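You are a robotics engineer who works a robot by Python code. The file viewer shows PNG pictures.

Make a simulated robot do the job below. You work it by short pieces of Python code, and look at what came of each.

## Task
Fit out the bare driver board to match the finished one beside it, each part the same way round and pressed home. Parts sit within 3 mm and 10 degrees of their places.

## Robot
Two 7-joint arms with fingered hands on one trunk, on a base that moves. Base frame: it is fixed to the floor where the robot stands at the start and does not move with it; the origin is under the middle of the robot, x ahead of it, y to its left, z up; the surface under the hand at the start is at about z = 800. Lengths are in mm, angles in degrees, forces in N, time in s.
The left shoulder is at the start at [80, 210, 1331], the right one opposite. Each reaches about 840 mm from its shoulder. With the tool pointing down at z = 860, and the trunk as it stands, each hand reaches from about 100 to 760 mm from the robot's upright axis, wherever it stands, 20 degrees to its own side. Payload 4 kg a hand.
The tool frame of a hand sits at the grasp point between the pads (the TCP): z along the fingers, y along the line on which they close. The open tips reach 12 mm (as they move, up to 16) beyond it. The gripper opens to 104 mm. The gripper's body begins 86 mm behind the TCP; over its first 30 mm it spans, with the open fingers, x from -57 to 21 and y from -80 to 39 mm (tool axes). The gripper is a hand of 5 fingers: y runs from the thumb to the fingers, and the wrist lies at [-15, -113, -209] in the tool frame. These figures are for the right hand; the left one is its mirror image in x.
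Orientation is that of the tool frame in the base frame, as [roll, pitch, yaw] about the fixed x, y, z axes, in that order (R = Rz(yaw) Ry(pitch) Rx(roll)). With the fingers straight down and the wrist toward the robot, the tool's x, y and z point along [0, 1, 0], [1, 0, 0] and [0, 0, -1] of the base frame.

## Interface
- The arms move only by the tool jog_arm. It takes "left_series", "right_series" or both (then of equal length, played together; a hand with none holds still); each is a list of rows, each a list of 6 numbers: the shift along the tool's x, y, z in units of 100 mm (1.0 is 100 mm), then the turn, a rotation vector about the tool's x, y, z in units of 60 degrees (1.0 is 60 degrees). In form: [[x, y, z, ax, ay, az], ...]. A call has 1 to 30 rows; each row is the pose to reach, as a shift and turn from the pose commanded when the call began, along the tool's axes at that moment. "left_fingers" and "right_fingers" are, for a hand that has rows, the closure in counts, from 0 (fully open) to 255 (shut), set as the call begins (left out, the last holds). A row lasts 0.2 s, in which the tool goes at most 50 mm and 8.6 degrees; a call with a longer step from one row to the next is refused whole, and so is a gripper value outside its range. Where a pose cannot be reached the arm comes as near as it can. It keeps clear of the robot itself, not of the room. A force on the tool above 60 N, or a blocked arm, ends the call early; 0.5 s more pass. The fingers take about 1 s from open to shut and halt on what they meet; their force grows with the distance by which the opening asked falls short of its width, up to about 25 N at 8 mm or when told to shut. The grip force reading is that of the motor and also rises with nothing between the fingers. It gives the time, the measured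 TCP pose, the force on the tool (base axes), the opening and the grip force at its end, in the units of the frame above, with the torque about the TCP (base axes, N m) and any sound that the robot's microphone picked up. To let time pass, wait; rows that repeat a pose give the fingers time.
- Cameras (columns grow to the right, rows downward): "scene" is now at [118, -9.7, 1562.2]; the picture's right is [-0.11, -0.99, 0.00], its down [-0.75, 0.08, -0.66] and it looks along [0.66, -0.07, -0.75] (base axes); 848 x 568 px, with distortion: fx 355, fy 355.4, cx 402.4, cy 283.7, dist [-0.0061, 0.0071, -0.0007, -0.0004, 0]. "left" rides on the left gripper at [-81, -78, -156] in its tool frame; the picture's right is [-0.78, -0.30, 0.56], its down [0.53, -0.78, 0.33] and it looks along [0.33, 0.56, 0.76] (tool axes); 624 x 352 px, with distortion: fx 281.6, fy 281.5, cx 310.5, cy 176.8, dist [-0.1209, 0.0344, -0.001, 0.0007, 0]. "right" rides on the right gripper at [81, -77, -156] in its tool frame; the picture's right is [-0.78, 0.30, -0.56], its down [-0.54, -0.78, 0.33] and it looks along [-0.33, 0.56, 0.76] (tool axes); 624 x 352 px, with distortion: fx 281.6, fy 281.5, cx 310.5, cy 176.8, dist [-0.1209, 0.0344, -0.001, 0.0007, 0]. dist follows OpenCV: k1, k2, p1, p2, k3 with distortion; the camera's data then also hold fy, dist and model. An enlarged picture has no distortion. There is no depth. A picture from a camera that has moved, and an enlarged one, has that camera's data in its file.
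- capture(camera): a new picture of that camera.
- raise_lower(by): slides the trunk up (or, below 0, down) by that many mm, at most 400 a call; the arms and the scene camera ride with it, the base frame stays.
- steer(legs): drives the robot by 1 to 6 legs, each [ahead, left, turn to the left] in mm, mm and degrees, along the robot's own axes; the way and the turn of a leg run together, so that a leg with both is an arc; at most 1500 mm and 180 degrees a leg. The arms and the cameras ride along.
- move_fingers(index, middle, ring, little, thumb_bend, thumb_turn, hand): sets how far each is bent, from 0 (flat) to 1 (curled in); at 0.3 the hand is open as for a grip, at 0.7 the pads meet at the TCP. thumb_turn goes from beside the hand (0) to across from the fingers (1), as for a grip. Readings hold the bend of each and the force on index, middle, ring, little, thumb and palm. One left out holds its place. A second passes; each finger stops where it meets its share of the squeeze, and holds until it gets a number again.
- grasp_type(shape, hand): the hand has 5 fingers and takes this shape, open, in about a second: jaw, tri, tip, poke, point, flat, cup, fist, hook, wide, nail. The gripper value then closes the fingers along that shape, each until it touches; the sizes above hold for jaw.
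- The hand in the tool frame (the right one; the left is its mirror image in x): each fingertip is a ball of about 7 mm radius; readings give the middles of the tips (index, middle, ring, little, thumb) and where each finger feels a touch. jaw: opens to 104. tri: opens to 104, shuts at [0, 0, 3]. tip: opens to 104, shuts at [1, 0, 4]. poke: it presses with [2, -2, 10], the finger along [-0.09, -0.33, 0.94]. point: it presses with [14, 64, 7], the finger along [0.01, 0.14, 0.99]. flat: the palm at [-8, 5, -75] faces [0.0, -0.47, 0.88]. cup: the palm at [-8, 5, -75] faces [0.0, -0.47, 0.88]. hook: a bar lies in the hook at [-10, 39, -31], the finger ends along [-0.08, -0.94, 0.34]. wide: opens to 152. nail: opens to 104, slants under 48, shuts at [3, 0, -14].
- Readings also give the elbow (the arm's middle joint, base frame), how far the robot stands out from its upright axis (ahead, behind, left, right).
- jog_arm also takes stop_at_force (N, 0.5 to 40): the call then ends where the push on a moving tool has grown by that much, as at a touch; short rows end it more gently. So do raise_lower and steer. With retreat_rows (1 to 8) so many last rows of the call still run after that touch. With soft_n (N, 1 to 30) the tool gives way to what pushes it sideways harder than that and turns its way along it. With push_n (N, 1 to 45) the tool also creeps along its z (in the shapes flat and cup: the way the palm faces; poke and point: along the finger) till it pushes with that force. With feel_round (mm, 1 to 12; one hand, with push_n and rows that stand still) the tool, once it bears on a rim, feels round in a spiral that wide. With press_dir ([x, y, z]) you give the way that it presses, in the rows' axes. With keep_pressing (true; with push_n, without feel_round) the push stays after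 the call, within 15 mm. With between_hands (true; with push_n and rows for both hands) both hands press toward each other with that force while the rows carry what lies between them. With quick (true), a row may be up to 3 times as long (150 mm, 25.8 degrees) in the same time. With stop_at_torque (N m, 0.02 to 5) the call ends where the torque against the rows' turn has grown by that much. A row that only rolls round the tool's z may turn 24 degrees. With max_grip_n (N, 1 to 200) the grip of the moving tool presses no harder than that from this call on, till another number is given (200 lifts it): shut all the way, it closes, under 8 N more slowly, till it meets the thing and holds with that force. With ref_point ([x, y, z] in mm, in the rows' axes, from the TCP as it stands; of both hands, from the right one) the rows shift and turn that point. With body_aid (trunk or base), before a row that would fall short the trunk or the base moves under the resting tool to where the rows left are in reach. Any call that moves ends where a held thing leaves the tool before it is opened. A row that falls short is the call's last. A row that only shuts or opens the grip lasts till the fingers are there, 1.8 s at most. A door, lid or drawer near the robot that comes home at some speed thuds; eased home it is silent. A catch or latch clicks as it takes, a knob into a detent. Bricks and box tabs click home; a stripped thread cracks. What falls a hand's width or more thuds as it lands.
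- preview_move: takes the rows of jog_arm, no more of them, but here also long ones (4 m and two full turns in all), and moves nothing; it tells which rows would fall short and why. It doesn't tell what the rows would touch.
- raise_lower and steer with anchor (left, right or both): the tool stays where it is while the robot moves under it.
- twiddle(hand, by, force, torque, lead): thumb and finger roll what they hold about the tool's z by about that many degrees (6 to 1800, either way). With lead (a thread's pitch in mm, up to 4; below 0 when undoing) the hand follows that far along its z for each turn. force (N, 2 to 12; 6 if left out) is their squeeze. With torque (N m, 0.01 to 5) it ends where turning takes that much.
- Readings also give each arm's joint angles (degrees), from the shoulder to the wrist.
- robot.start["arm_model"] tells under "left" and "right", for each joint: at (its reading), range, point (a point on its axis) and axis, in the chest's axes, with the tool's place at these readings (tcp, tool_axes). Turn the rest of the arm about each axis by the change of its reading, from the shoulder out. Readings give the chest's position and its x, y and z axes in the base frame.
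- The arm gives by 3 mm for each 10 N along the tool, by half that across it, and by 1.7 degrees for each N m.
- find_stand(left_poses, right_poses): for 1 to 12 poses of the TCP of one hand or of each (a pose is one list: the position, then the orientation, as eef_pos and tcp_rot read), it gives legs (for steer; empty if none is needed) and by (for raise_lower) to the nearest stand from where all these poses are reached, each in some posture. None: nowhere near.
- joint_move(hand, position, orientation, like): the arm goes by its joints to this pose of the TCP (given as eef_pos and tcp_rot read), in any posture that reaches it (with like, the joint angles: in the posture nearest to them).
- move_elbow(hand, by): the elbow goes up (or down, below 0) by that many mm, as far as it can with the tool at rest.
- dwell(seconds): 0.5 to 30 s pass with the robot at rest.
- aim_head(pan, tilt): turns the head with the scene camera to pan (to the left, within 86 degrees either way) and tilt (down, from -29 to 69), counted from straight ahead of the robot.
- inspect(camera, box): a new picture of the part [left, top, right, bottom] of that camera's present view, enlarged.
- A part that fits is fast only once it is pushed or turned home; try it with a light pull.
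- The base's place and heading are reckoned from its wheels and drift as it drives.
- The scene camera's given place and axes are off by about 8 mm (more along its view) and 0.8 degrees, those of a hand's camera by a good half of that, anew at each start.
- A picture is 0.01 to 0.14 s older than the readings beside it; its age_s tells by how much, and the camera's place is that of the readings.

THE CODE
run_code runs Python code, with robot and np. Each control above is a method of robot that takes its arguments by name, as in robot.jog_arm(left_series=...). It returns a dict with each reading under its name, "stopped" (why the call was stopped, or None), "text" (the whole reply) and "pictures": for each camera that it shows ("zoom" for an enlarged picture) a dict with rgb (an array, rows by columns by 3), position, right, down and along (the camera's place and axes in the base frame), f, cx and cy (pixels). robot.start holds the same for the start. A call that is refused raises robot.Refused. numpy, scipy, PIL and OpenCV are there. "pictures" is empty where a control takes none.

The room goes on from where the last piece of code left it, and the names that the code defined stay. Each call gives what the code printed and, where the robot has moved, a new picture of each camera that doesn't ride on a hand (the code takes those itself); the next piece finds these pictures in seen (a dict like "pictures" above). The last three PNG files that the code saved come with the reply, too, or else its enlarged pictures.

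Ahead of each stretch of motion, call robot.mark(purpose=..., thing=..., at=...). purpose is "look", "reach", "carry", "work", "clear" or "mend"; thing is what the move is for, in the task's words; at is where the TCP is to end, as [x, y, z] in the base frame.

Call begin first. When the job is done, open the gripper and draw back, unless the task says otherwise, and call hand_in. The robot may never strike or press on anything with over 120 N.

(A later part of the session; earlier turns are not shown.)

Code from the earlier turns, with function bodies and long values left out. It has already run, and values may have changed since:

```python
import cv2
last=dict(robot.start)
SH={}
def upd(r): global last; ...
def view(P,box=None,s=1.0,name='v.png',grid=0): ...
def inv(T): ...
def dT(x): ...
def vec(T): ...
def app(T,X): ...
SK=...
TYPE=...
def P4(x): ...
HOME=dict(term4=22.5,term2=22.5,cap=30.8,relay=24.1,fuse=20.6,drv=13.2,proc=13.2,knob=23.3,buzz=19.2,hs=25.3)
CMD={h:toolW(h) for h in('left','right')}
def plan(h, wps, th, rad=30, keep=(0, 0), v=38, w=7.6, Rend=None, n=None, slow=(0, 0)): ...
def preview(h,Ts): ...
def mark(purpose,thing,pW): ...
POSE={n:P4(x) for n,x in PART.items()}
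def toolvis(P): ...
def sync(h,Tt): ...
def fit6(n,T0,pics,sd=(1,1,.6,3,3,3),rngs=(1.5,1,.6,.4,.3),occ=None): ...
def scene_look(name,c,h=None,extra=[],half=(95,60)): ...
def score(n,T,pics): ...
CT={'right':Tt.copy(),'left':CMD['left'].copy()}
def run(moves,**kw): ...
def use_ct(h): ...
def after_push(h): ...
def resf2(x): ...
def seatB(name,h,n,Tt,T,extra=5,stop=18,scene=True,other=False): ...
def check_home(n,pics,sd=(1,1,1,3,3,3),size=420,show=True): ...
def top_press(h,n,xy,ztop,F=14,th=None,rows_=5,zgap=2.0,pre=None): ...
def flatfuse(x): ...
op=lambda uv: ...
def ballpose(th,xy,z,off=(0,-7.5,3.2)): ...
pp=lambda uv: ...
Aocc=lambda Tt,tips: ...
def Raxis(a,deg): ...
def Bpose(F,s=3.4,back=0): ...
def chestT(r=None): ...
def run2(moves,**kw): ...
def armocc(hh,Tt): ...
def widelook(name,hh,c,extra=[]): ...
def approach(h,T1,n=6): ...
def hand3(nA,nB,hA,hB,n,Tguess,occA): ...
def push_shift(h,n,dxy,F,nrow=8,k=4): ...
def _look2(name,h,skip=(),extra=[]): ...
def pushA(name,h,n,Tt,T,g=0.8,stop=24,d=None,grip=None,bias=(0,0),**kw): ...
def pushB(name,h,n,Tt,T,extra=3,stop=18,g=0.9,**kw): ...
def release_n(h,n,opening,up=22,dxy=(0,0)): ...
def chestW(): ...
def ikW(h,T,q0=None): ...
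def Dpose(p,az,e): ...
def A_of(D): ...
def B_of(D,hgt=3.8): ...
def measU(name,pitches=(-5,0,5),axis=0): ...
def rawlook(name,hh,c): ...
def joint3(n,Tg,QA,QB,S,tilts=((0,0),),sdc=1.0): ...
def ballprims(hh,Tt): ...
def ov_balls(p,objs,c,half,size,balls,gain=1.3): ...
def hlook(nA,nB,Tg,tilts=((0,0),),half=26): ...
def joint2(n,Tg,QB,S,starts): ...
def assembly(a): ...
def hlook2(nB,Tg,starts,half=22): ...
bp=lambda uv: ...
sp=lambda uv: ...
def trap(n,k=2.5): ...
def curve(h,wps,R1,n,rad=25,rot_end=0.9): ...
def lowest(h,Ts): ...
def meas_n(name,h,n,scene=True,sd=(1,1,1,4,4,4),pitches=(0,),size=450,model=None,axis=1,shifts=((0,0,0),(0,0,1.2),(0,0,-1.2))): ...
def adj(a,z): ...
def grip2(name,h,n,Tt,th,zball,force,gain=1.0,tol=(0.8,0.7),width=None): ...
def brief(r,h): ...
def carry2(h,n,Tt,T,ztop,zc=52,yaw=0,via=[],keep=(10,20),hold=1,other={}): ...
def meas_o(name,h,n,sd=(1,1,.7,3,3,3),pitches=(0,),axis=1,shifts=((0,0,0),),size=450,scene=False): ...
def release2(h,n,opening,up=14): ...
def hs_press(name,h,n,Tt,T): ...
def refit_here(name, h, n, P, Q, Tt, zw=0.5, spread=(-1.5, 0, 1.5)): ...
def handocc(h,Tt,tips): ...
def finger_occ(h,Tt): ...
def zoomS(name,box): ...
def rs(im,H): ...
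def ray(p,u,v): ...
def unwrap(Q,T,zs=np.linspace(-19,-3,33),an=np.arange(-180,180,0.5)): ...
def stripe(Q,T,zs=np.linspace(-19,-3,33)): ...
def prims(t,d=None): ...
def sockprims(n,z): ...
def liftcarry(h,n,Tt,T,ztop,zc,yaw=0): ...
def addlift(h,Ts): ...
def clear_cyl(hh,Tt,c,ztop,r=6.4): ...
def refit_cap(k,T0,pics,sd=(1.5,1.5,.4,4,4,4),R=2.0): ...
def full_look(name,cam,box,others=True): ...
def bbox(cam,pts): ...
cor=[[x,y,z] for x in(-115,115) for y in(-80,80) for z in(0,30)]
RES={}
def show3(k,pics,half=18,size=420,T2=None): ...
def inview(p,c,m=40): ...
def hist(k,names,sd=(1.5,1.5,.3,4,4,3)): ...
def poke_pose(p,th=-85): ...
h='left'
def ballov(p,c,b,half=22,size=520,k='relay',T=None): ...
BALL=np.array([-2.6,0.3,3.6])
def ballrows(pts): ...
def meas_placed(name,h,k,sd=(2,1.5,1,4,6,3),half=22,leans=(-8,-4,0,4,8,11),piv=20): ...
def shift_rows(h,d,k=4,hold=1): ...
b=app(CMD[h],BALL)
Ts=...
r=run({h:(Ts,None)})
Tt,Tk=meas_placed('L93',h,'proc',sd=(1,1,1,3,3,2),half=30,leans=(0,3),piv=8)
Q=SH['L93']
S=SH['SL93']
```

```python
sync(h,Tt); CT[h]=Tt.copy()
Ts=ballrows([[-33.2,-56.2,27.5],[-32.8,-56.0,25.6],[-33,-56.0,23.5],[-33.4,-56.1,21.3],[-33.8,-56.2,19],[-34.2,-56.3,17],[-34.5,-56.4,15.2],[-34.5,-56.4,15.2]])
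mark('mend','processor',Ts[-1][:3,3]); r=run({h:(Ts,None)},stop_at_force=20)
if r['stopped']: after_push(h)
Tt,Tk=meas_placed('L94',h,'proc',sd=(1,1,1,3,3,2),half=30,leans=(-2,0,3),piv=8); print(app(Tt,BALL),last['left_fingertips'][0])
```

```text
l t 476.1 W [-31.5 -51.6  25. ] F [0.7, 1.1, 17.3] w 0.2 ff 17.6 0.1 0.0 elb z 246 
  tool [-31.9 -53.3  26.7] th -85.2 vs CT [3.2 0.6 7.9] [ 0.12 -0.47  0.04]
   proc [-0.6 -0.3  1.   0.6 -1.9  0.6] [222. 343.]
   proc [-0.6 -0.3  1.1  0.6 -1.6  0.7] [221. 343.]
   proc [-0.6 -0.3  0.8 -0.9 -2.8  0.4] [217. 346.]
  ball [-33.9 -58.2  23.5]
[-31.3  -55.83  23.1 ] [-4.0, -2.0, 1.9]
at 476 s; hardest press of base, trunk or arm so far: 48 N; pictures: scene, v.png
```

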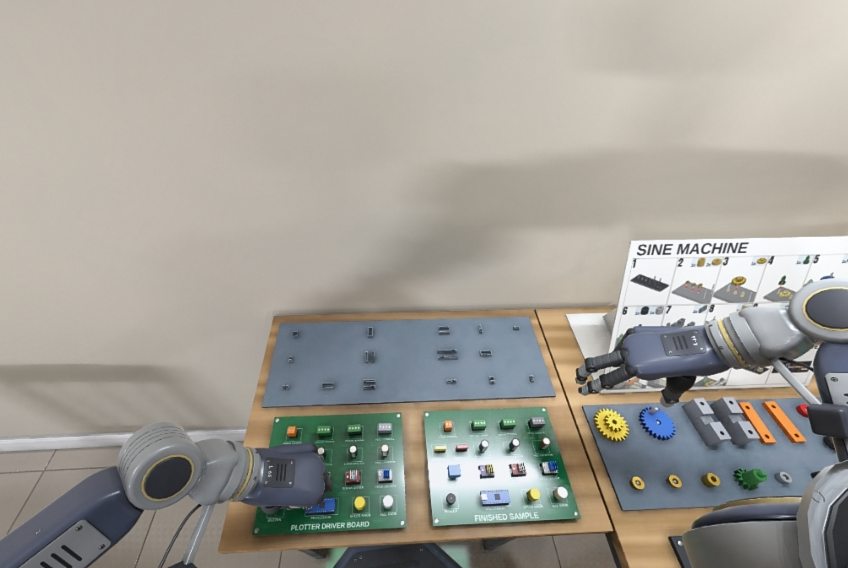

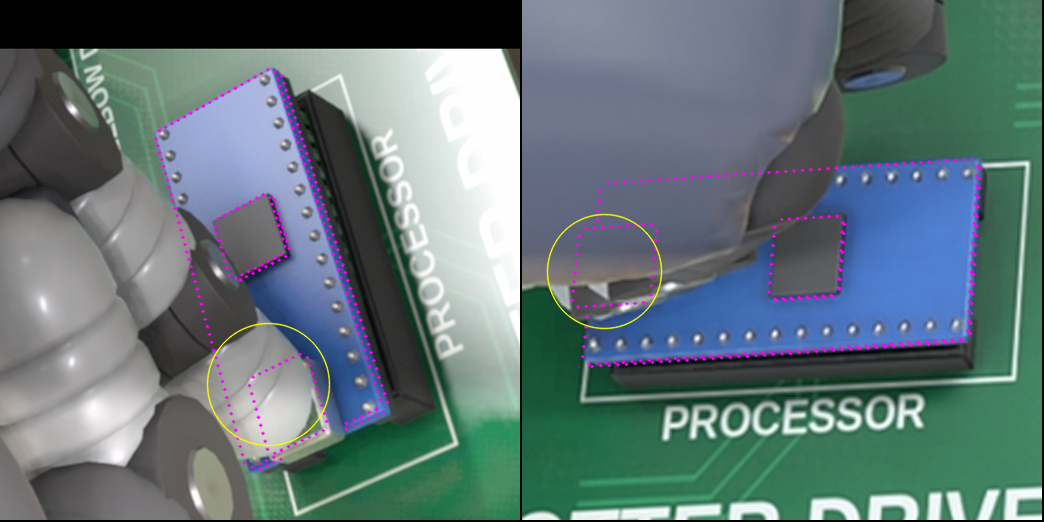

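```python
print([(k,round(p['read']['time']),p['read']['heard']) for k,p in SH.items() if 'read' in p and p['read'].get('heard') and p['cam']!='scene' and not k.endswith('z')])
print([(k,round(p['read']['time'],1),p['read']['left_force'][2],p['read']['right_force'][2]) for k,p in SH.items() if 'read' in p and 15<p['read'].get('time',0)<52 and p['cam']=='scene'])
```

```text
[('L12', 41, 'snap'), ('L37', 97, 'snap'), ('L42', 112, 'snap'), ('L47', 130, 'snap'), ('R53', 148, 'snap'), ('R57q', 164, 'snap'), ('R64q', 183, 'snap'), ('L58', 243, 'snap'), ('R87', 260, 'snap'), ('R105', 303, 'snap'), ('R112', 319, 'snap'), ('R118', 335, 'snap'), ('OR118', 335, 'snap'), ('R122', 346, 'snap'), ('OR122', 346, 'snap'), ('R127', 361, 'snap'), ('R134', 379, 'snap'), ('R139', 395, 'snap'), ('R145', 414, 'snap'), ('L78', 430, 'snap'), ('L85', 446, 'snap'), ('R154', 454, 'snap')]
[('S8', 24.1, 0.7, 0.6), ('S9', 27.4, 2.6, 0.4), ('S10', 31.0, 0.1, -0.3), ('S11', 37.1, 1.1, 0.5), ('S12', 41.1, 14.0, 0.1), ('S13', 42.6, 0.2, -0.1), ('S14', 45.4, 18.3, 0.1), ('S15', 48.9, -0.8, 0.1)]
at 476 s; hardest press of base, trunk or arm so far: 48 N; pictures: none, as the robot has not moved
```

```python
b=app(CMD[h],BALL); print(b)
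Ts=ballrows([[-34,-56.3,19],[-33.3,-56.2,23],[-32,-56.1,28.5],[-24,-56,30],[-16,-55.8,27.5],[-13.8,-55.7,24],[-13.6,-55.7,22],[-13.8,-55.7,19.5],[-14.3,-55.8,17],[-14.9,-55.9,14.5],[-15.5,-56,12],[-16,-56.1,10],[-16.3,-56.2,8.6],[-16.3,-56.2,8.6]])
mark('mend','processor',Ts[-1][:3,3]); r=run({h:(Ts,None)},stop_at_force=28)
if r['stopped']: after_push(h)
Tt,Tk=meas_placed('L95',h,'proc',sd=(1,1,1,3,3,2),half=30,leans=(-2,0,2),piv=8); print(app(Tt,BALL),last['left_fingertips'][0])
```

```text
[-34.5 -56.4  15.2]
l t 479.4 W [ -9.7 -51.5  23.7] F [2.0, -4.4, 24.3] w 0.2 ff 24.7 0.0 0.1 elb z 232 
  tool [-11.  -52.4  23.9] th -85.1 vs CT [ 5.8  1.3 11.7] [ 0.24 -1.01  0.06]
   proc [-0.3 -0.3 -0.3  0.9  0.8 -0.1] [208. 310.]
   proc [-0.3 -0.3 -0.3  1.   0.8 -0.1] [207. 310.]
   proc [-0.3 -0.3 -0.3  0.9  0.8 -0.1] [206. 310.]
  ball [-13.  -57.3  20.6]
[-10.43 -54.93  20.26] [-4.0, -2.0, 1.9]
at 479 s; hardest press of base, trunk or arm so far: 48 N; pictures: scene, v.png
```

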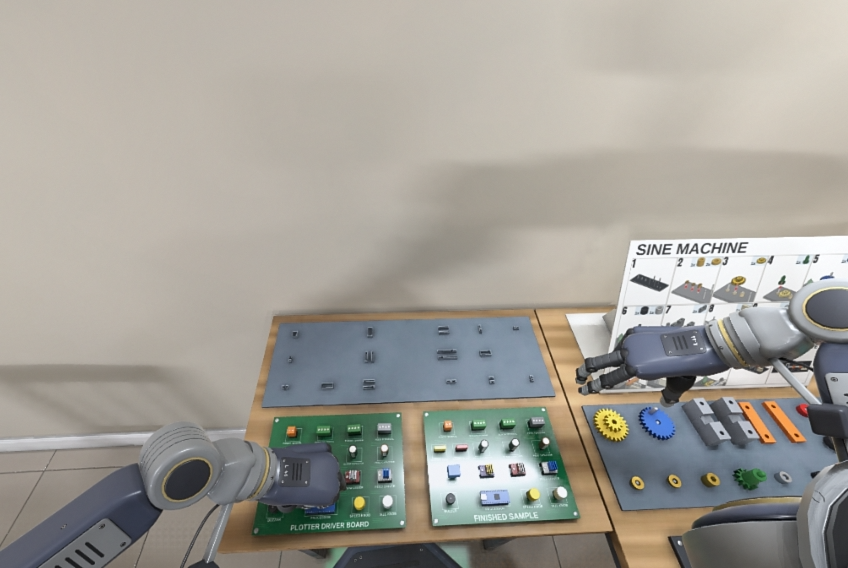

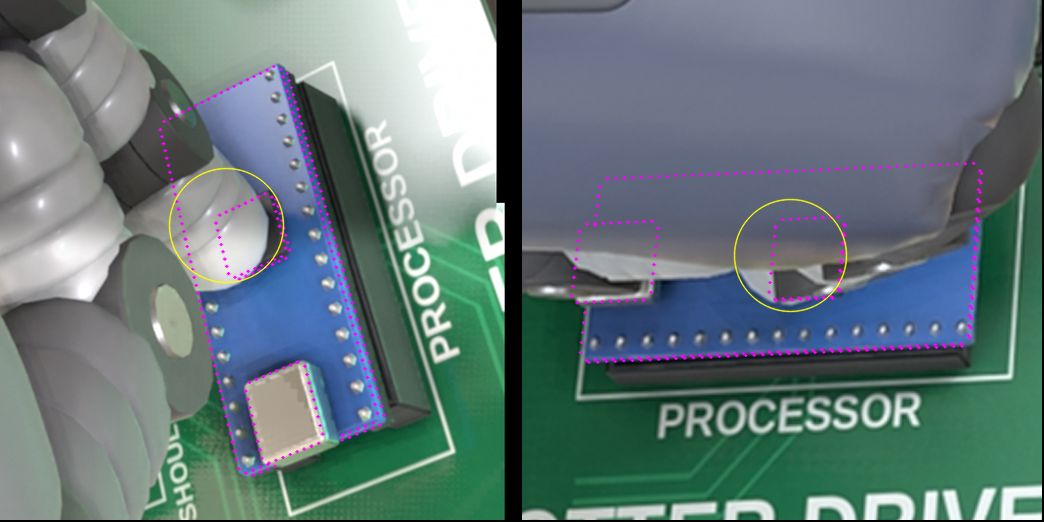

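```python
b=app(CMD[h],BALL); print(b)
Ts=ballrows([[-15.6,-56,12.5],[-14.6,-55.8,17],[-14,-55.7,22],[-16,-55,32],[-30,-47,42],[-50,-35,44],[-68,-23,41],[-75,-18.3,37],[-75.3,-18.2,36],[-75.3,-18.2,36]])
mark('mend','relay',Ts[-1][:3,3]); r=run({h:(Ts,None)})
POSE['relay']=P4([*SK['relay'],HOME['relay'],0])
Tt,Tk=meas_placed('L96',h,'relay'); print(app(Tk,[0,0,-21.8]),app(Tt,BALL),last['left_fingertips'][0])
```

```text
[-16.3 -56.2   8.6]
l t 481.5 W [-76.3 -15.8  39.4] F [0.0, -0.4, -0.5] w 0.2 ff 0.1 0.1 0.0 elb z 256 
  tool [-76.5 -15.8  40.7] th -85.2 vs CT [-0.7 -0.2  1.1] [ 0.03 -0.04 -0.05]
   relay [ 2.  -0.2 -0.2 -0.2  5.9 -0.6] [159. 239.]
   relay [ 2.  -0.2 -0.3 -0.2  5.9 -0.6] [159. 239.]
   relay [ 2.  -0.2 -0.2 -0.2  5.9 -0.6] [159. 239.]
  ball [-76.2 -19.9  36.6]
[-75.25 -18.26   2.19] [-75.96 -18.38  37.15] [-3.4, 0.4, 2.8]
at 482 s; hardest press of base, trunk or arm so far: 48 N; pictures: scene, v.png
```

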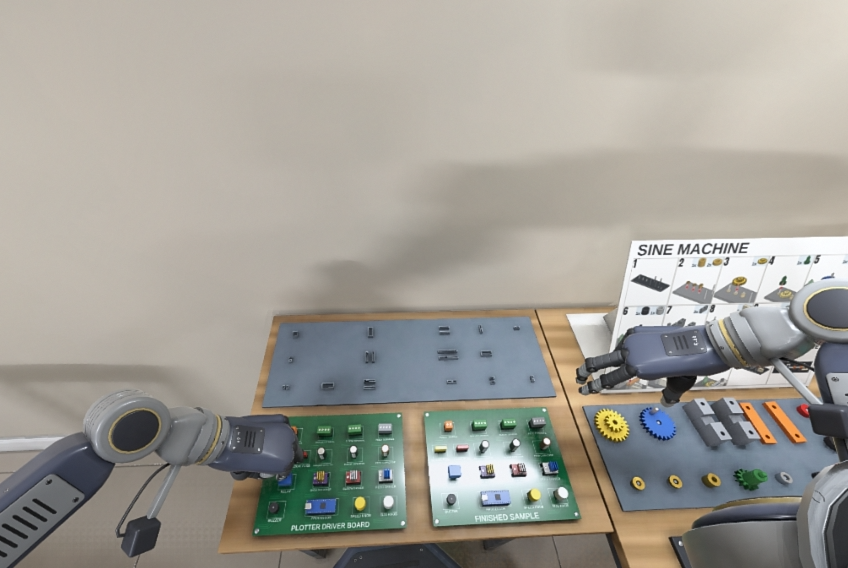

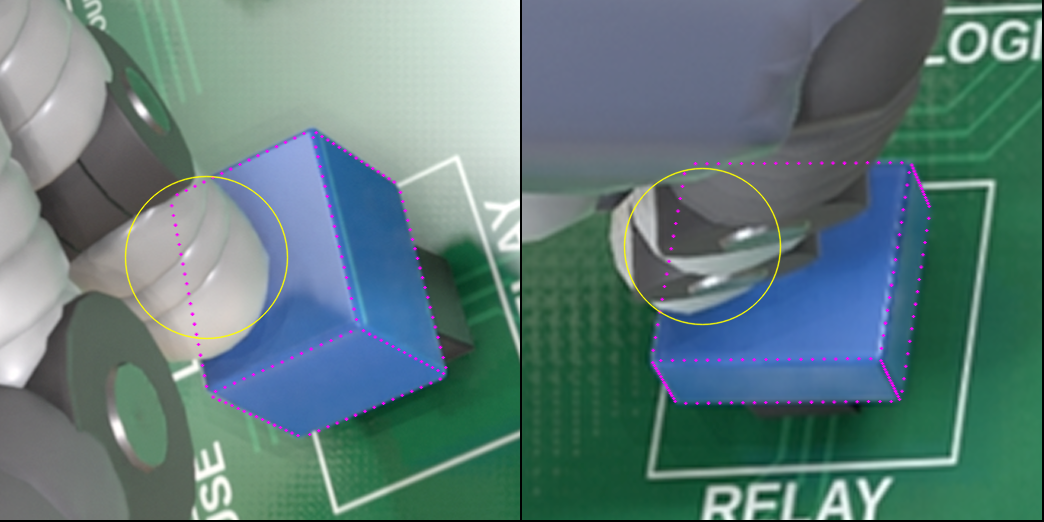

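```python
sync(h,Tt); CT[h]=Tt.copy()
Ts=ballrows([[-71,-18.2,37],[-61,-18,35.5],[-54.5,-17.8,29],[-53.8,-17.8,23],[-55.5,-17.8,21.3],[-57.3,-17.8,21],[-58.4,-17.8,21],[-59.2,-17.8,21],[-59.2,-17.8,21]])
mark('mend','relay',Ts[-1][:3,3]); r=run({h:(Ts,None)})
Tt,Tk=meas_placed('L97',h,'relay',leans=(-4,0,3,6)); print(app(Tk,[0,0,-21.8]),app(Tt,BALL),last['left_fingertips'][0])
```

```text
l t 483.4 W [-57.8 -13.5  24.3] F [-0.3, -0.9, 0.2] w 0.2 ff 0.4 0.1 0.0 elb z 247 
  tool [-58.8 -14.6  23.8] th -85.2 vs CT [ 0.9  0.6 -0.8] [0.03 0.02 0.02]
   relay [ 1.6 -0.   0.2 -1.5  5.1 -0.4] [139. 236.]
   relay [ 1.6 -0.1  0.2 -1.5  5.2 -0.4] [139. 236.]
   relay [ 1.6 -0.1  0.2 -1.5  5.2 -0.4] [139. 236.]
  ball [-57.7 -17.2  20.2]
[-75.35 -18.58   2.58] [-58.28 -17.21  20.24] [-1.9, 1.4, 2.3]
at 483 s; hardest press of base, trunk or arm so far: 48 N; pictures: scene, v.png
```

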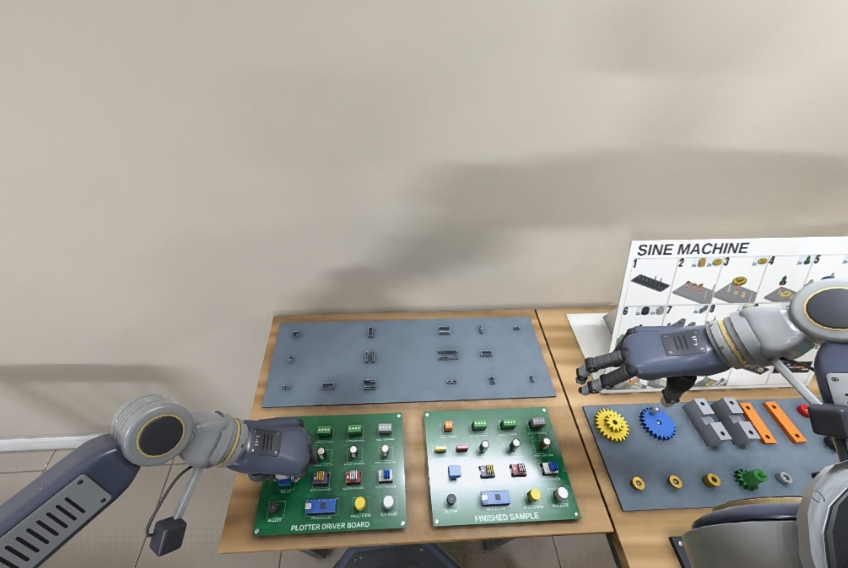

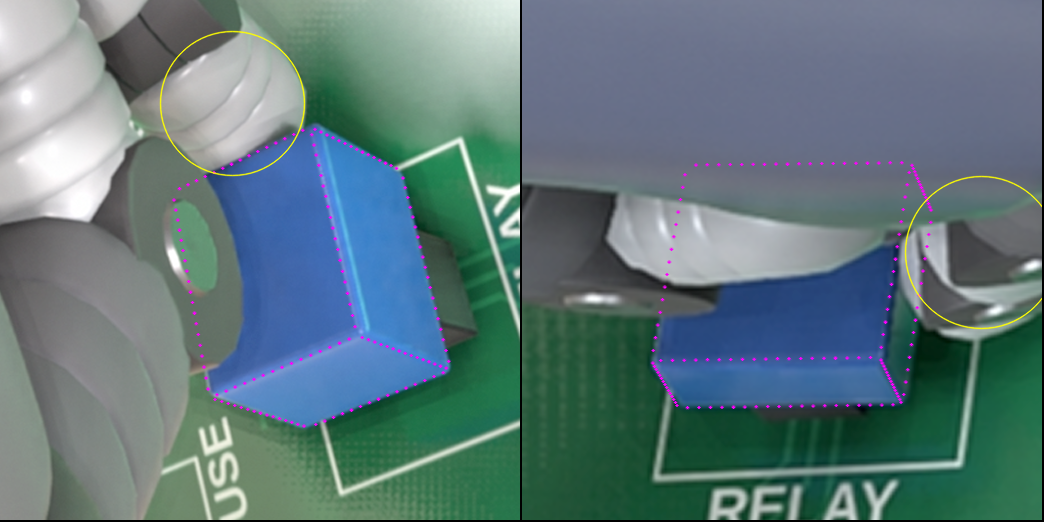

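```python
Ts=shift_rows(h,[-1.7,0,0],k=3); mark('mend','relay',Ts[-1][:3,3]); r=run({h:(Ts,None)})
Tt,Tk=meas_placed('L98',h,'relay',leans=(-4,-2,0,2,4)); print(app(Tk,[0,0,-21.8]),app(Tt,BALL),last['left_fingertips'][0])
```

```text
l t 484.3 W [-60.4 -13.3  23.7] F [0.1, -1.3, 0.0] w 0.2 ff 1.2 0.1 0.1 elb z 249 
  tool [-60.6 -14.9  24.1] th -85.2 vs CT [ 0.5  0.1 -0.2] [-0.    0.    0.03]
   relay [-1.8 -0.1  0.4 -1.4 -4.2 -0.2] [153. 234.]
   relay [-1.8 -0.1  0.4 -1.4 -4.2 -0.2] [153. 234.]
   relay [-1.8 -0.1  0.3 -1.4 -4.2 -0.2] [152. 234.]
  ball [-61.8 -17.   19.5]
[-75.19 -18.65   2.78] [-60.07 -17.44  20.47] [-1.3, -0.9, 3.3]
at 484 s; hardest press of base, trunk or arm so far: 48 N; pictures: scene, v.png
```

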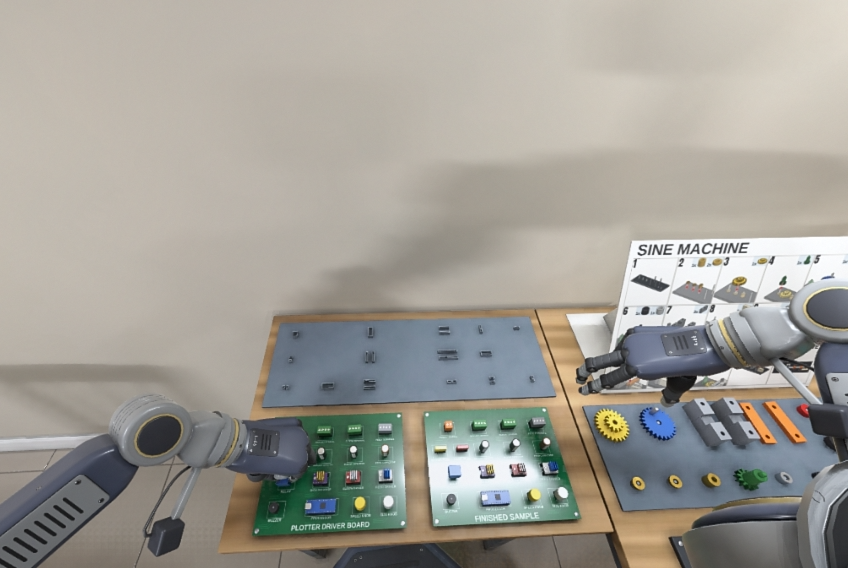

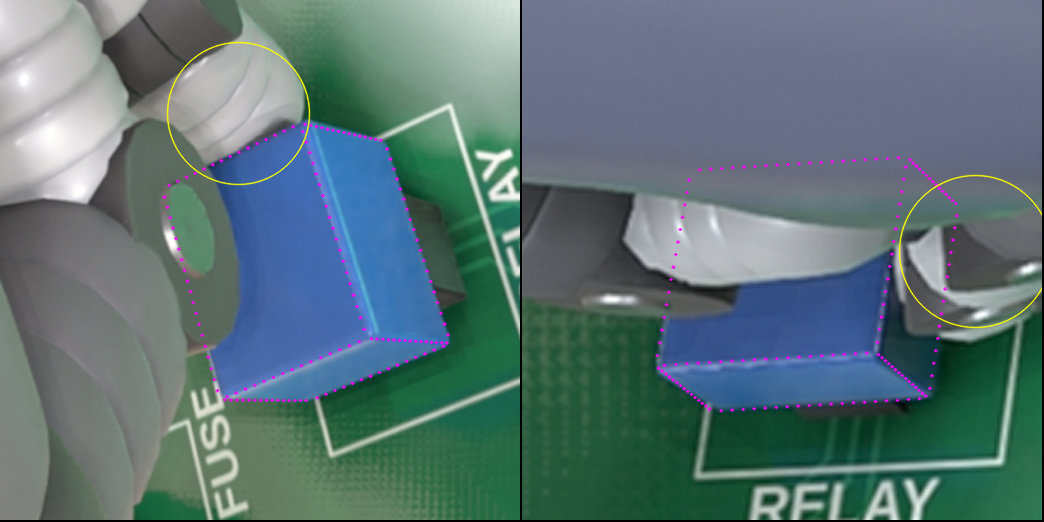

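```python
b=app(CMD[h],BALL); print(b)
Ts=ballrows([b+[1.5,0,0],b+[4,0,0.5],b+[6,0,6],b+[4,0,15],b+[4,0,15]])
mark('mend','relay',Ts[-1][:3,3]); r=run({h:(Ts,None)})
Tt,Tk=meas_placed('L99',h,'relay',leans=(-4,-2,0,2,4)); print(app(Tk,[0,0,-21.8]),app(Tt,BALL),last['left_fingertips'][0])
```

```text
[-60.9 -17.8  21. ]
l t 485.5 W [-55.1 -15.1  37.8] F [0.9, -0.6, -0.3] w 0.2 ff 0.1 0.0 0.0 elb z 250 
  tool [-56.7 -15.3  38.3] th -85.2 vs CT [ 0.2 -0.4 -0.9] [ 0.04  0.03 -0.  ]
   relay [-1.7 -0.1  0.3 -1.3 -4.  -0.4] [168. 244.]
   relay [-1.7 -0.1  0.2 -1.3 -4.1 -0.3] [167. 243.]
   relay [-1.7 -0.   0.2 -1.3 -4.1 -0.4] [167. 243.]
  ball [-56.  -18.7  33.8]
[-75.2  -18.58   2.61] [-56.18 -17.88  34.75] [-2.7, 0.9, 3.2]
at 486 s; hardest press of base, trunk or arm so far: 48 N; pictures: scene, v.png
```

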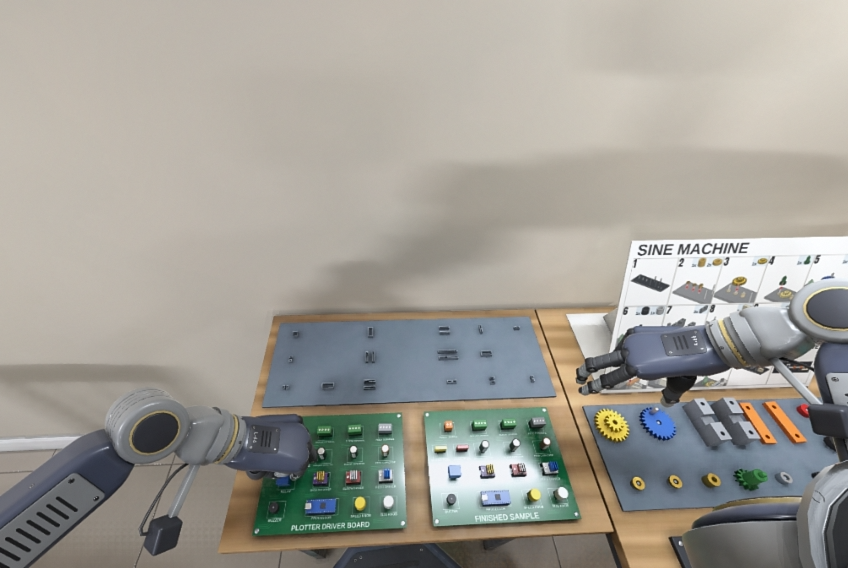

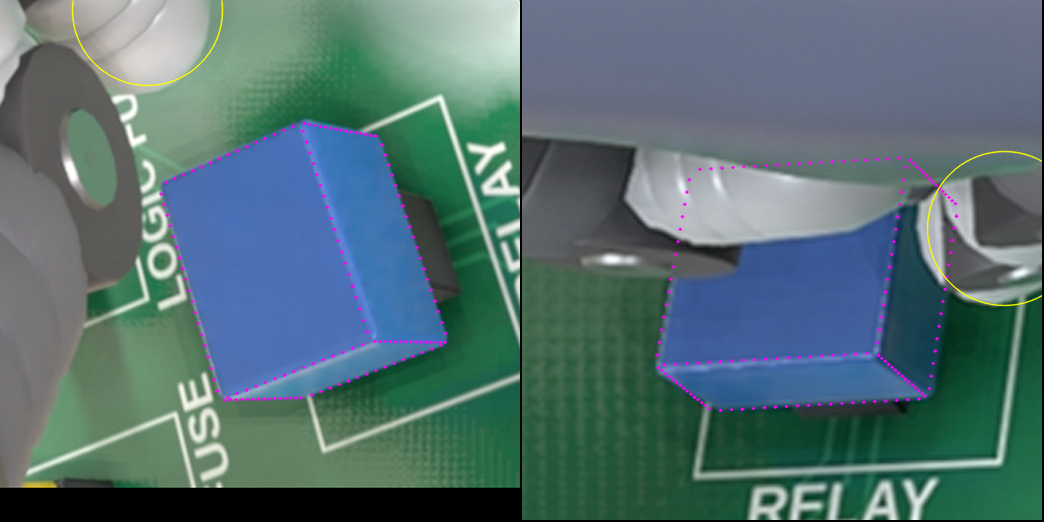

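```python
corS=[[x+270,y,z] for x in(-110,110) for y in(-75,75) for z in(0,30)]
print(bbox('right',corS))
XR=full_look('XR1','right',bbox('right',corS)); XS=scene_look('XS1',np.array([270,0,0.]),None,half=(85,65))
XR['occ']=handocc('right',toolvis(XR),last['right_fingertips'])
SP={k:P4([SK[k][0]+270,SK[k][1]+0.2,HOME[TYPE[k]],0]) for k in SK}; b0={id(O):list(O['occ']) for O in(XR,XS)}; RS={}
for k in SK:
    for O in(XR,XS): O['occ']=b0[id(O)]+[(SP[j],prims(TYPE[j])) for j in SK if j!=k]
    Tk,x,info=fit6(k,SP[k],[XR,XS],sd=(1.5,1.5,1.5,4,4,4),rngs=(1.5,1,.6,.4,.3)); RS[k]=Tk
    print('%-7s'%k,x.round(1),[np.round(score(k,Tk,[p])).astype(int).tolist() for p in(XR,XS)],'mine z %.1f'%(RES[k][2,3]-HOME[TYPE[k]]))
view(rs(XR['rgb'],900),name='a.png'); view(rs(XS['rgb'],800),name='b.png')
```

```text
[np.float64(134.18042388708085), np.float64(11.193626200399365), np.float64(297.61017729175245), np.float64(206.5743783764899)]
orange  [ 0.1 -0.1  0.2  0.   0.9 -0.4] [[112, 134], [82, 134]] mine z 0.7
greenA  [ 0.1 -0.   0.1 -0.2  0.8 -0. ] [[147, 181], [95, 181]] mine z -0.3
greenB  [ 0.1  0.1 -0.  -0.4  0.1 -0.2] [[146, 181], [90, 181]] mine z -0.5
grey    [-0.   0.3 -0.3 -0.5 -0.3  0.3] [[116, 181], [119, 181]] mine z -0.5
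fuseY   [-0.3  0.1 -0.   1.8 -0.3 -0.3] [[60, 126], [66, 108]] mine z 0.2
fuseR   [-0.3  0.4  0.2  0.1  0.4  0.1] [[67, 125], [84, 118]] mine z 0.0
capA    [-0.1 -0.  -0.1 -0.4  0.3  1.3] [[132, 177], [113, 177]] mine z -0.2
capB    [ 0.   0.1 -0.1 -0.5  0.5  0.8] [[140, 176], [114, 177]] mine z -0.3
capC    [ 0.   0.1  0.3 -0.3 -0.   0.3] [[128, 177], [114, 176]] mine z -0.5
relay   [ 0.3  0.3  0.1 -1.7  1.5  0.4] [[77, 147], [122, 147]] mine z 0.2
purple  [ 0.  -0.1  0.1  0.9  2.3  0.2] [[94, 109], [66, 119]] mine z -0.6
red     [ 0.2 -0.  -0.1  1.2 -0.2 -0.1] [[95, 109], [60, 116]] mine z -0.5
white   [ 0.1  0.1 -0.3  1.1  0.  -0. ] [[103, 119], [58, 105]] mine z -0.5
buzz    [ 0.1  0.1 -0.4 -0.7 -0.1  0. ] [[50, 73], [46, 74]] mine z -0.5
proc    [ 0.3  0.2 -0.   0.2  0.5 -0.1] [[158, 216], [157, 250]] mine z 0.5
knobY   [ 0.   0.2  0.2 -0.4 -0.5 -0. ] [[46, 73], [49, 74]] mine z 0.5
knobW   [ 0.   0.2  0.2 -0.5 -0.8 -0. ] [[51, 73], [36, 73]] mine z 0.4
hsG     [ 0.3  0.2 -0.3 -0.3 -0.2  0.6] [[86, 146], [100, 154]] mine z 0.3
hsS     [ 0.1  0.1  0.7 -0.2  0.4  0.3] [[86, 147], [108, 154]] mine z 0.3
hsB     [ 0.1  0.2  0.7  0.5 -0.8  0.4] [[107, 148], [110, 154]] mine z 0.4
at 486 s; hardest press of base, trunk or arm so far: 48 N; pictures: a.png, b.png
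```

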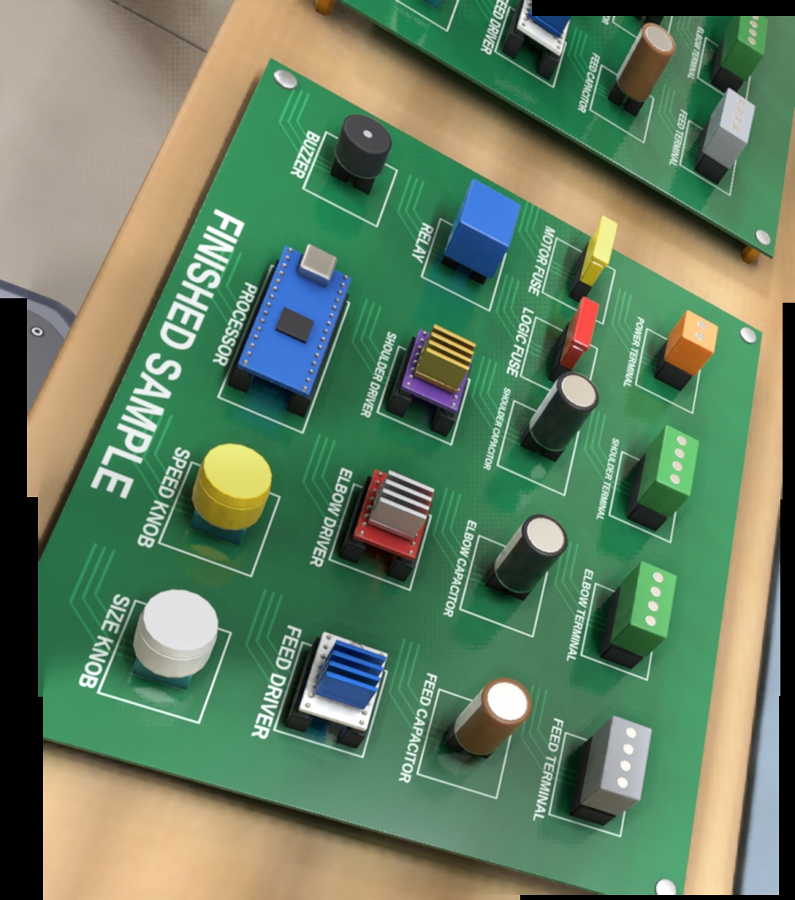

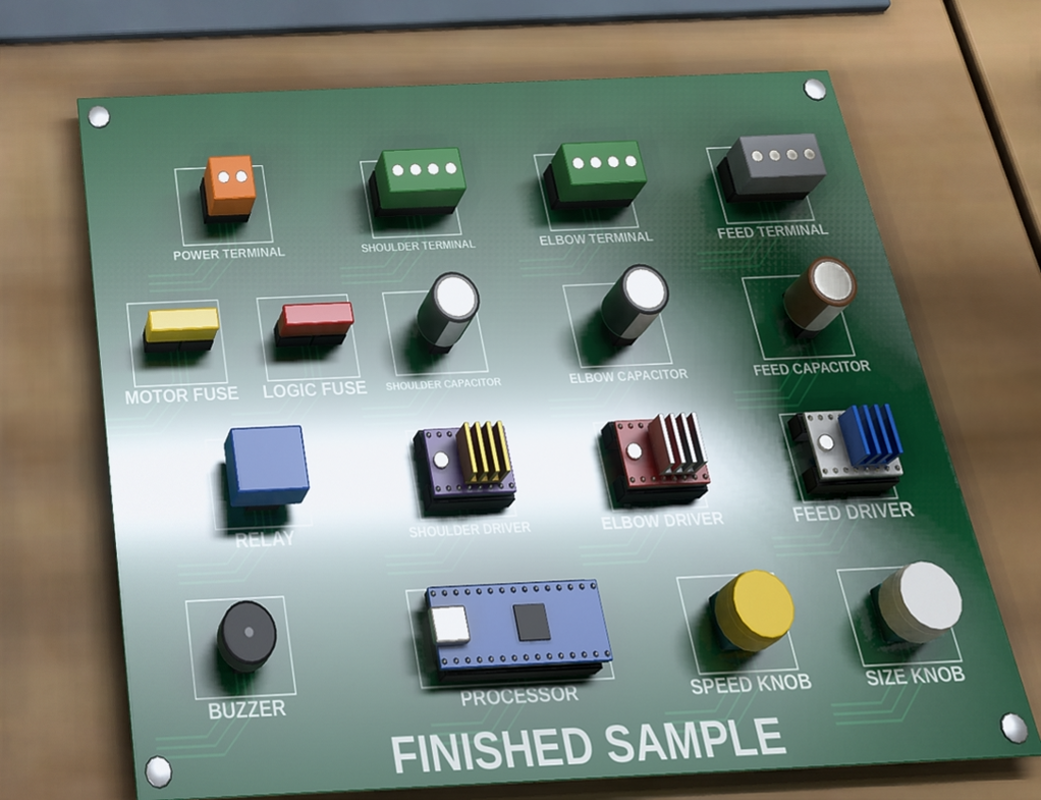

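```python
use_ct('left'); p0=CMD['left'][:3,3]
TsL=plan('left',[[p0[0],p0[1],80],[-200,0,150]],-80,rad=30,keep=(10,0),n=9); print(preview('left',TsL)[:22],lowest('left',TsL)); print(np.array([t[:3,3] for t in TsL]).round(0).tolist())
mark('clear','driver board',TsL[-1][:3,3]); r=run2({'left':(TsL,None)}); r=upd(robot.grasp_type(shape='jaw',hand='left')); print(last['left_gripper_width'],last['right_gripper_width'])
VL=full_look('VL2','left',bbox('left',cor)); VS=scene_look('VS2',np.array([0,0,0.]),None,half=(90,68)); VR=full_look('VR2','right',bbox('right',cor))
for O in(VR,VL): O['occ']=[o for hh in('left','right') for o in handocc(hh,CT[hh],last[hh+'_fingertips'])]
base={id(O):list(O['occ']) for O in(VR,VL,VS)}
for k in SK:
    T0=P4([*SK[k],HOME[TYPE[k]],0])
    for O in(VR,VL,VS): O['occ']=base[id(O)]+[(POSE[j],prims(TYPE[j])) for j in SK if j!=k and POSE.get(j) is not None]
    Tk,x,info=fit6(k,POSE[k],[VR,VL,VS],sd=(1.5,1.5,1.5,4,4,4),rngs=(1.5,1,.6,.4,.3)); RES[k]=Tk
    print('%-7s'%k,vec(inv(T0)@Tk).round(1),[np.round(score(k,Tk,[p])).astype(int).tolist() for p in(VR,VL,VS)])
view(rs(VS['rgb'],850),name='a.png'); view(rs(VL['rgb'],950),name='b.png')
```

```text
every row is in reach
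 wrist 254 cam 201 base 131
[[-57.0, -15.0, 45.0], [-58.0, -15.0, 63.0], [-74.0, -13.0, 85.0], [-100.0, -11.0, 101.0], [-126.0, -8.0, 114.0], [-153.0, -5.0, 127.0], [-179.0, -2.0, 140.0], [-195.0, -1.0, 147.0], [-200.0, 0.0, 150.0]]
l t 487.7 W [-200.2    0.1  147.9] F [-0.1, -0.2, 0.0] w 0.2 ff 0.0 0.1 0.1 elb z 313 
97.4 102.6
orange  [ 0.3  0.8  0.6 -2.5  1.4  0.5] [[0, 134], [93, 134], [108, 134]]
greenA  [-0.1 -0.2 -0.4  0.2  0.1 -1.1] [[38, 181], [138, 181], [142, 181]]
greenB  [-0.3  0.1 -0.4 -0.8  0.   2.2] [[128, 181], [139, 181], [128, 181]]
grey    [ 0.2  0.1 -0.4 -0.5  0.3 -1.2] [[94, 181], [114, 181], [120, 181]]
fuseY   [-1.2  0.1  0.8  0.3 -1.   0.9] [[0, 128], [82, 132], [62, 120]]
fuseR   [0.1 0.1 0.3 0.6 3.  1.2] [[0, 74], [87, 136], [66, 118]]
capA    [-0.  -0.1 -0.2 -0.3 -0.  -0.2] [[0, 158], [137, 177], [128, 176]]
capB    [ 0.3  0.6 -0.2 -1.   0.3 -0.8] [[37, 158], [142, 176], [129, 177]]
capC    [ 0.2  0.1 -0.3 -0.   0.3 -0.4] [[95, 158], [126, 177], [126, 177]]
relay   [-1.5 -0.2  0.4 -0.5 -3.3 -0.2] [[0, 147], [117, 147], [92, 147]]
purple  [-0.2  0.1 -0.6 -0.3  0.6  0.2] [[0, 119], [66, 113], [74, 120]]
red     [-0.1 -0.1 -0.5  2.  -0.6  1.3] [[0, 111], [74, 115], [73, 120]]
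white   [-0.1  0.4 -0.6 -1.6  0.5  1.1] [[73, 117], [62, 120], [66, 104]]
buzz    [ 0.1  0.2 -0.1 -2.8  2.1 -0. ] [[0, 73], [56, 74], [38, 74]]
proc    [-0.  -0.2 -0.6  1.8 -0.4 -0.1] [[0, 260], [202, 260], [172, 260]]
knobY   [ 0.1  0.1  0.5 -0.6 -0.4 -0. ] [[0, 73], [54, 74], [50, 73]]
knobW   [ 0.2  0.2  0.3 -0.4  0.5 -0. ] [[9, 73], [45, 74], [60, 73]]
hsG     [-0.   0.9  0.3 -2.7  0.8  0.6] [[0, 145], [83, 154], [120, 154]]
hsS     [-0.   0.1  0.3 -0.5  0.3 -0.7] [[0, 145], [79, 154], [124, 154]]
hsB     [-0.   0.4 -0.4 -2.8 -0.2 -0.7] [[83, 145], [87, 154], [103, 154]]
at 489 s; hardest press of base, trunk or arm so far: 48 N; pictures: scene, a.png, b.png
```

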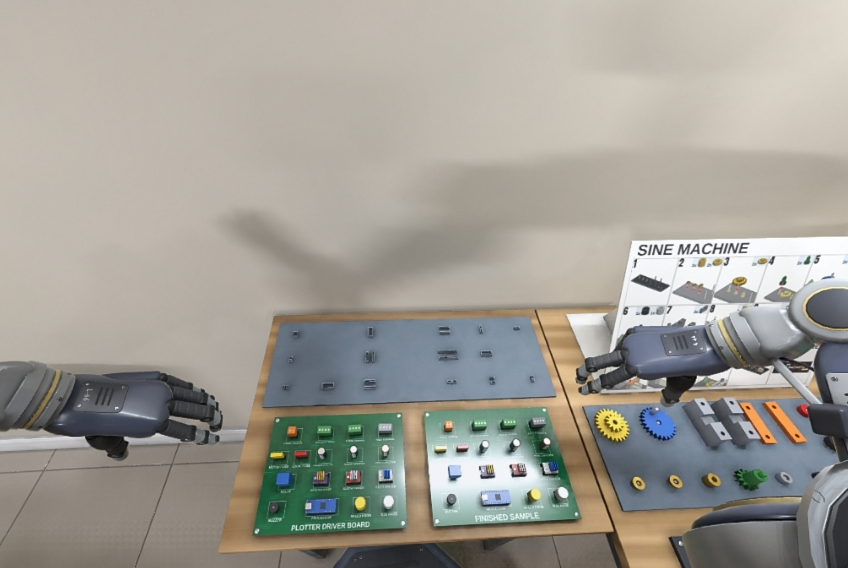

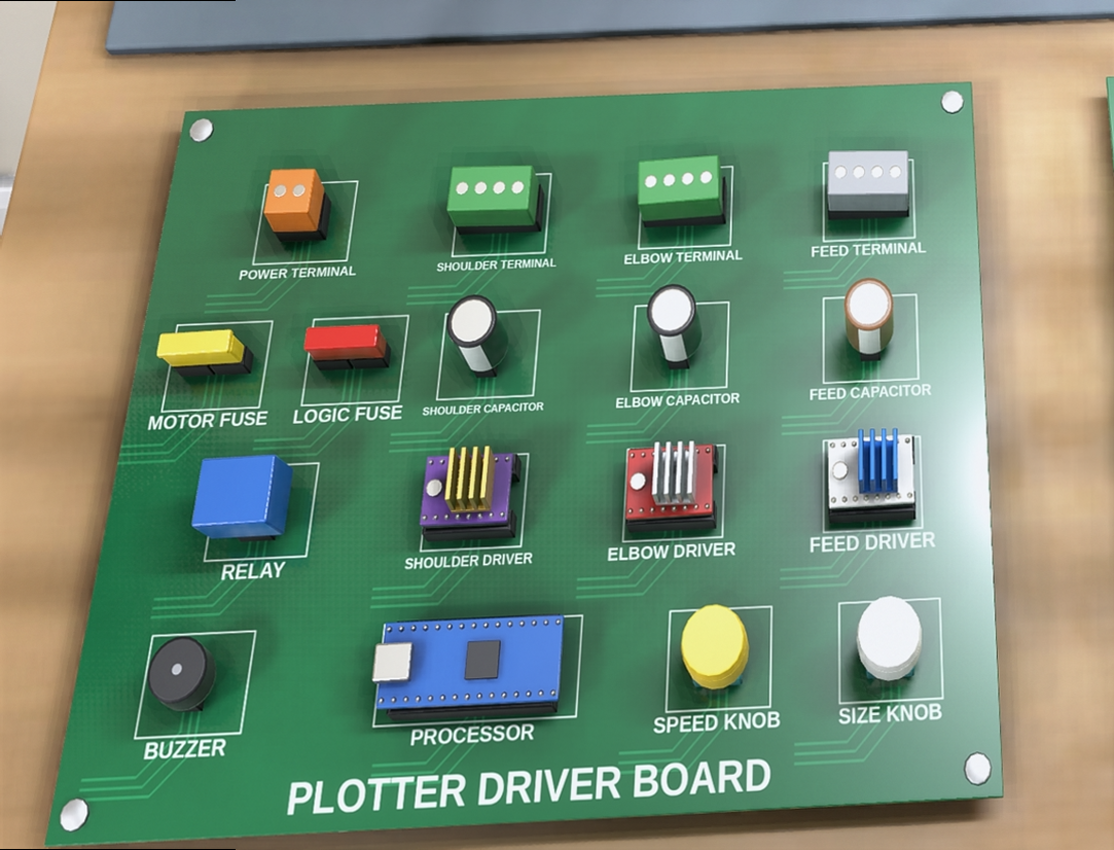

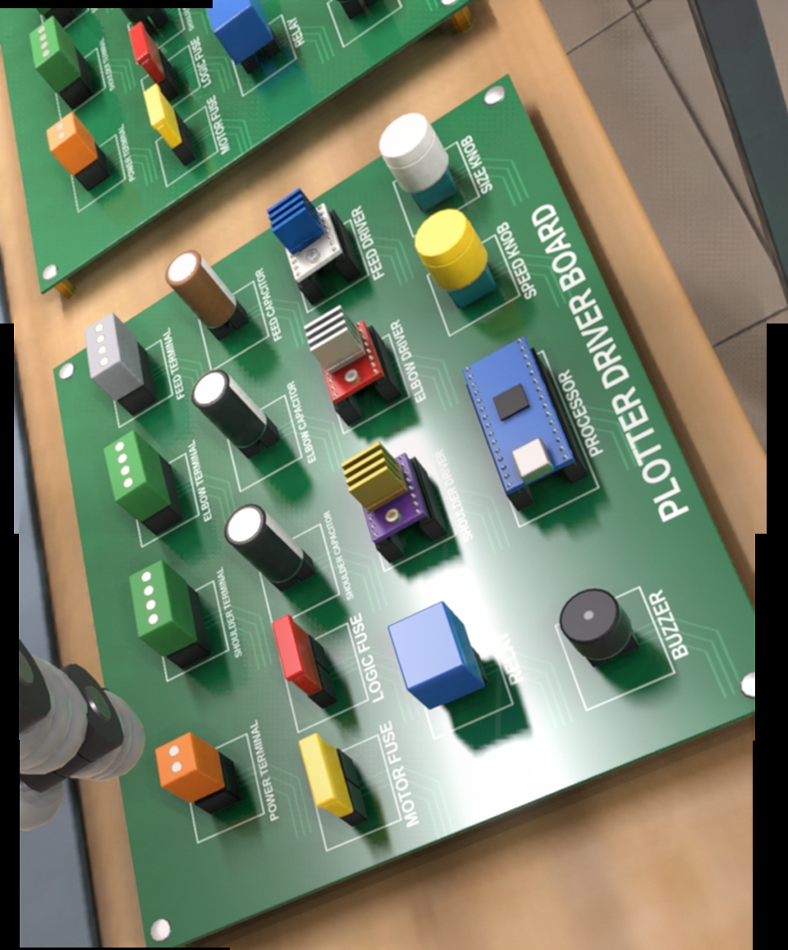

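```python
p0=robot.start['pictures']['scene']; p1=robot.capture(camera='scene')['pictures']['scene']
print(p0['position'],p1['position'],last['left_force'],last['right_force'],last['hardest press of base, trunk or arm so far'])
view(np.vstack([cv2.resize(p['rgb'][220:,180:],None,fx=1.8,fy=1.8,interpolation=cv2.INTER_CUBIC) for p in(p0,p1)]))
```

```text
[ 118.    -9.7 1562.2] [ 454.9   26.1 1463. ] [0.0, -0.4, -0.4] [-0.3, 0.8, 0.0] 48 N
at 489 s; hardest press of base, trunk or arm so far: 48 N; pictures: v.png
```

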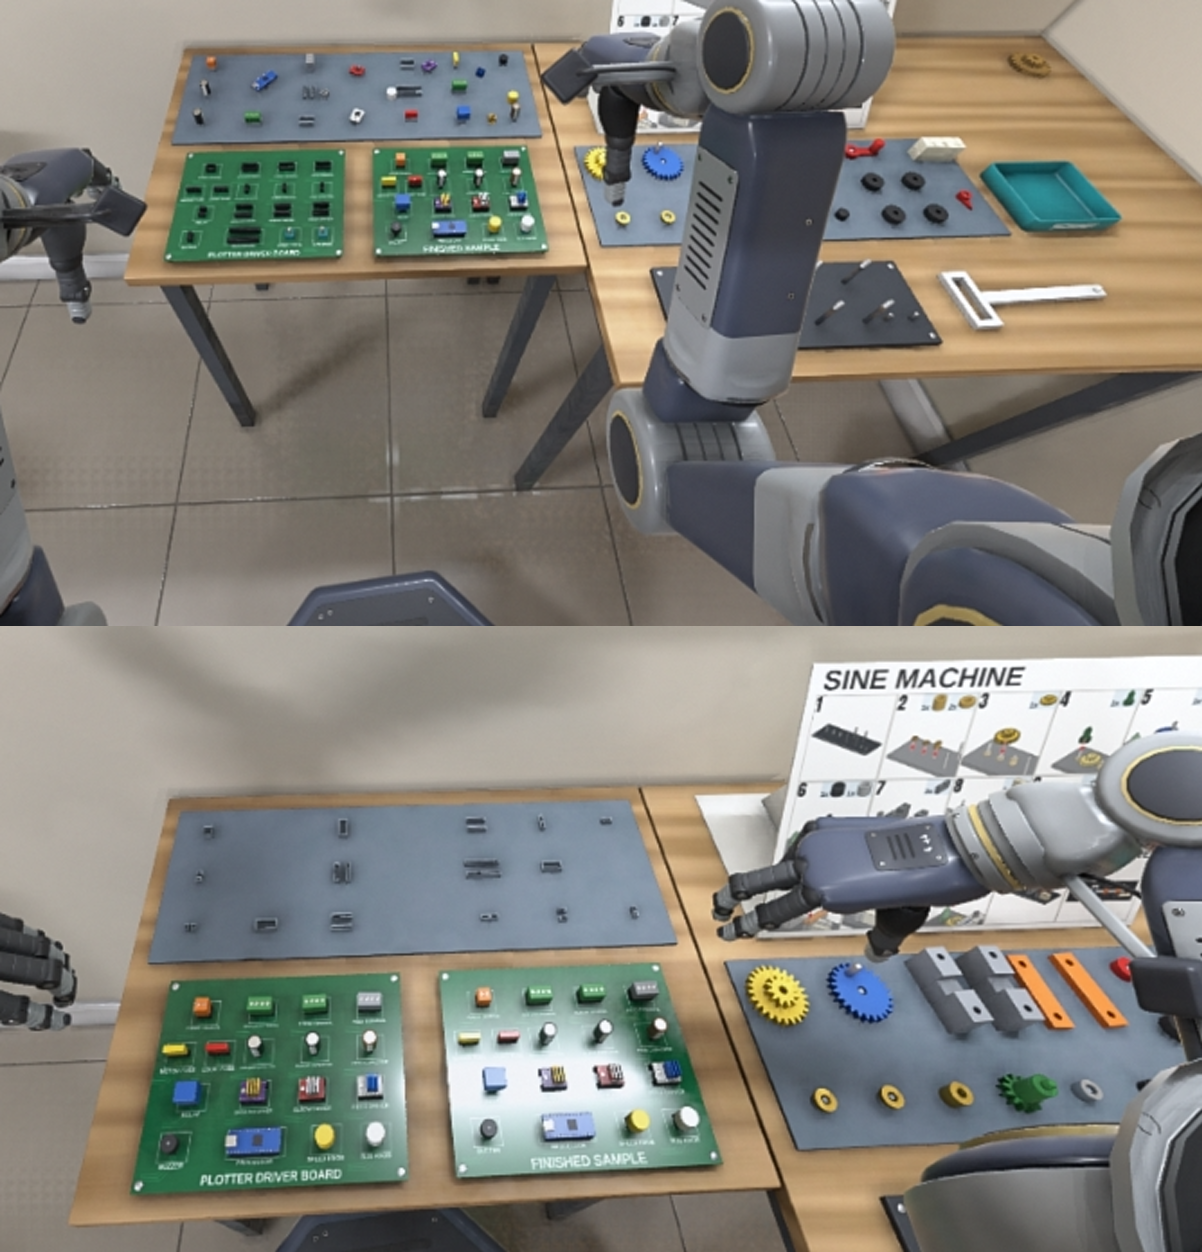

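Request:
hand_in()

```text
Handed in.
```

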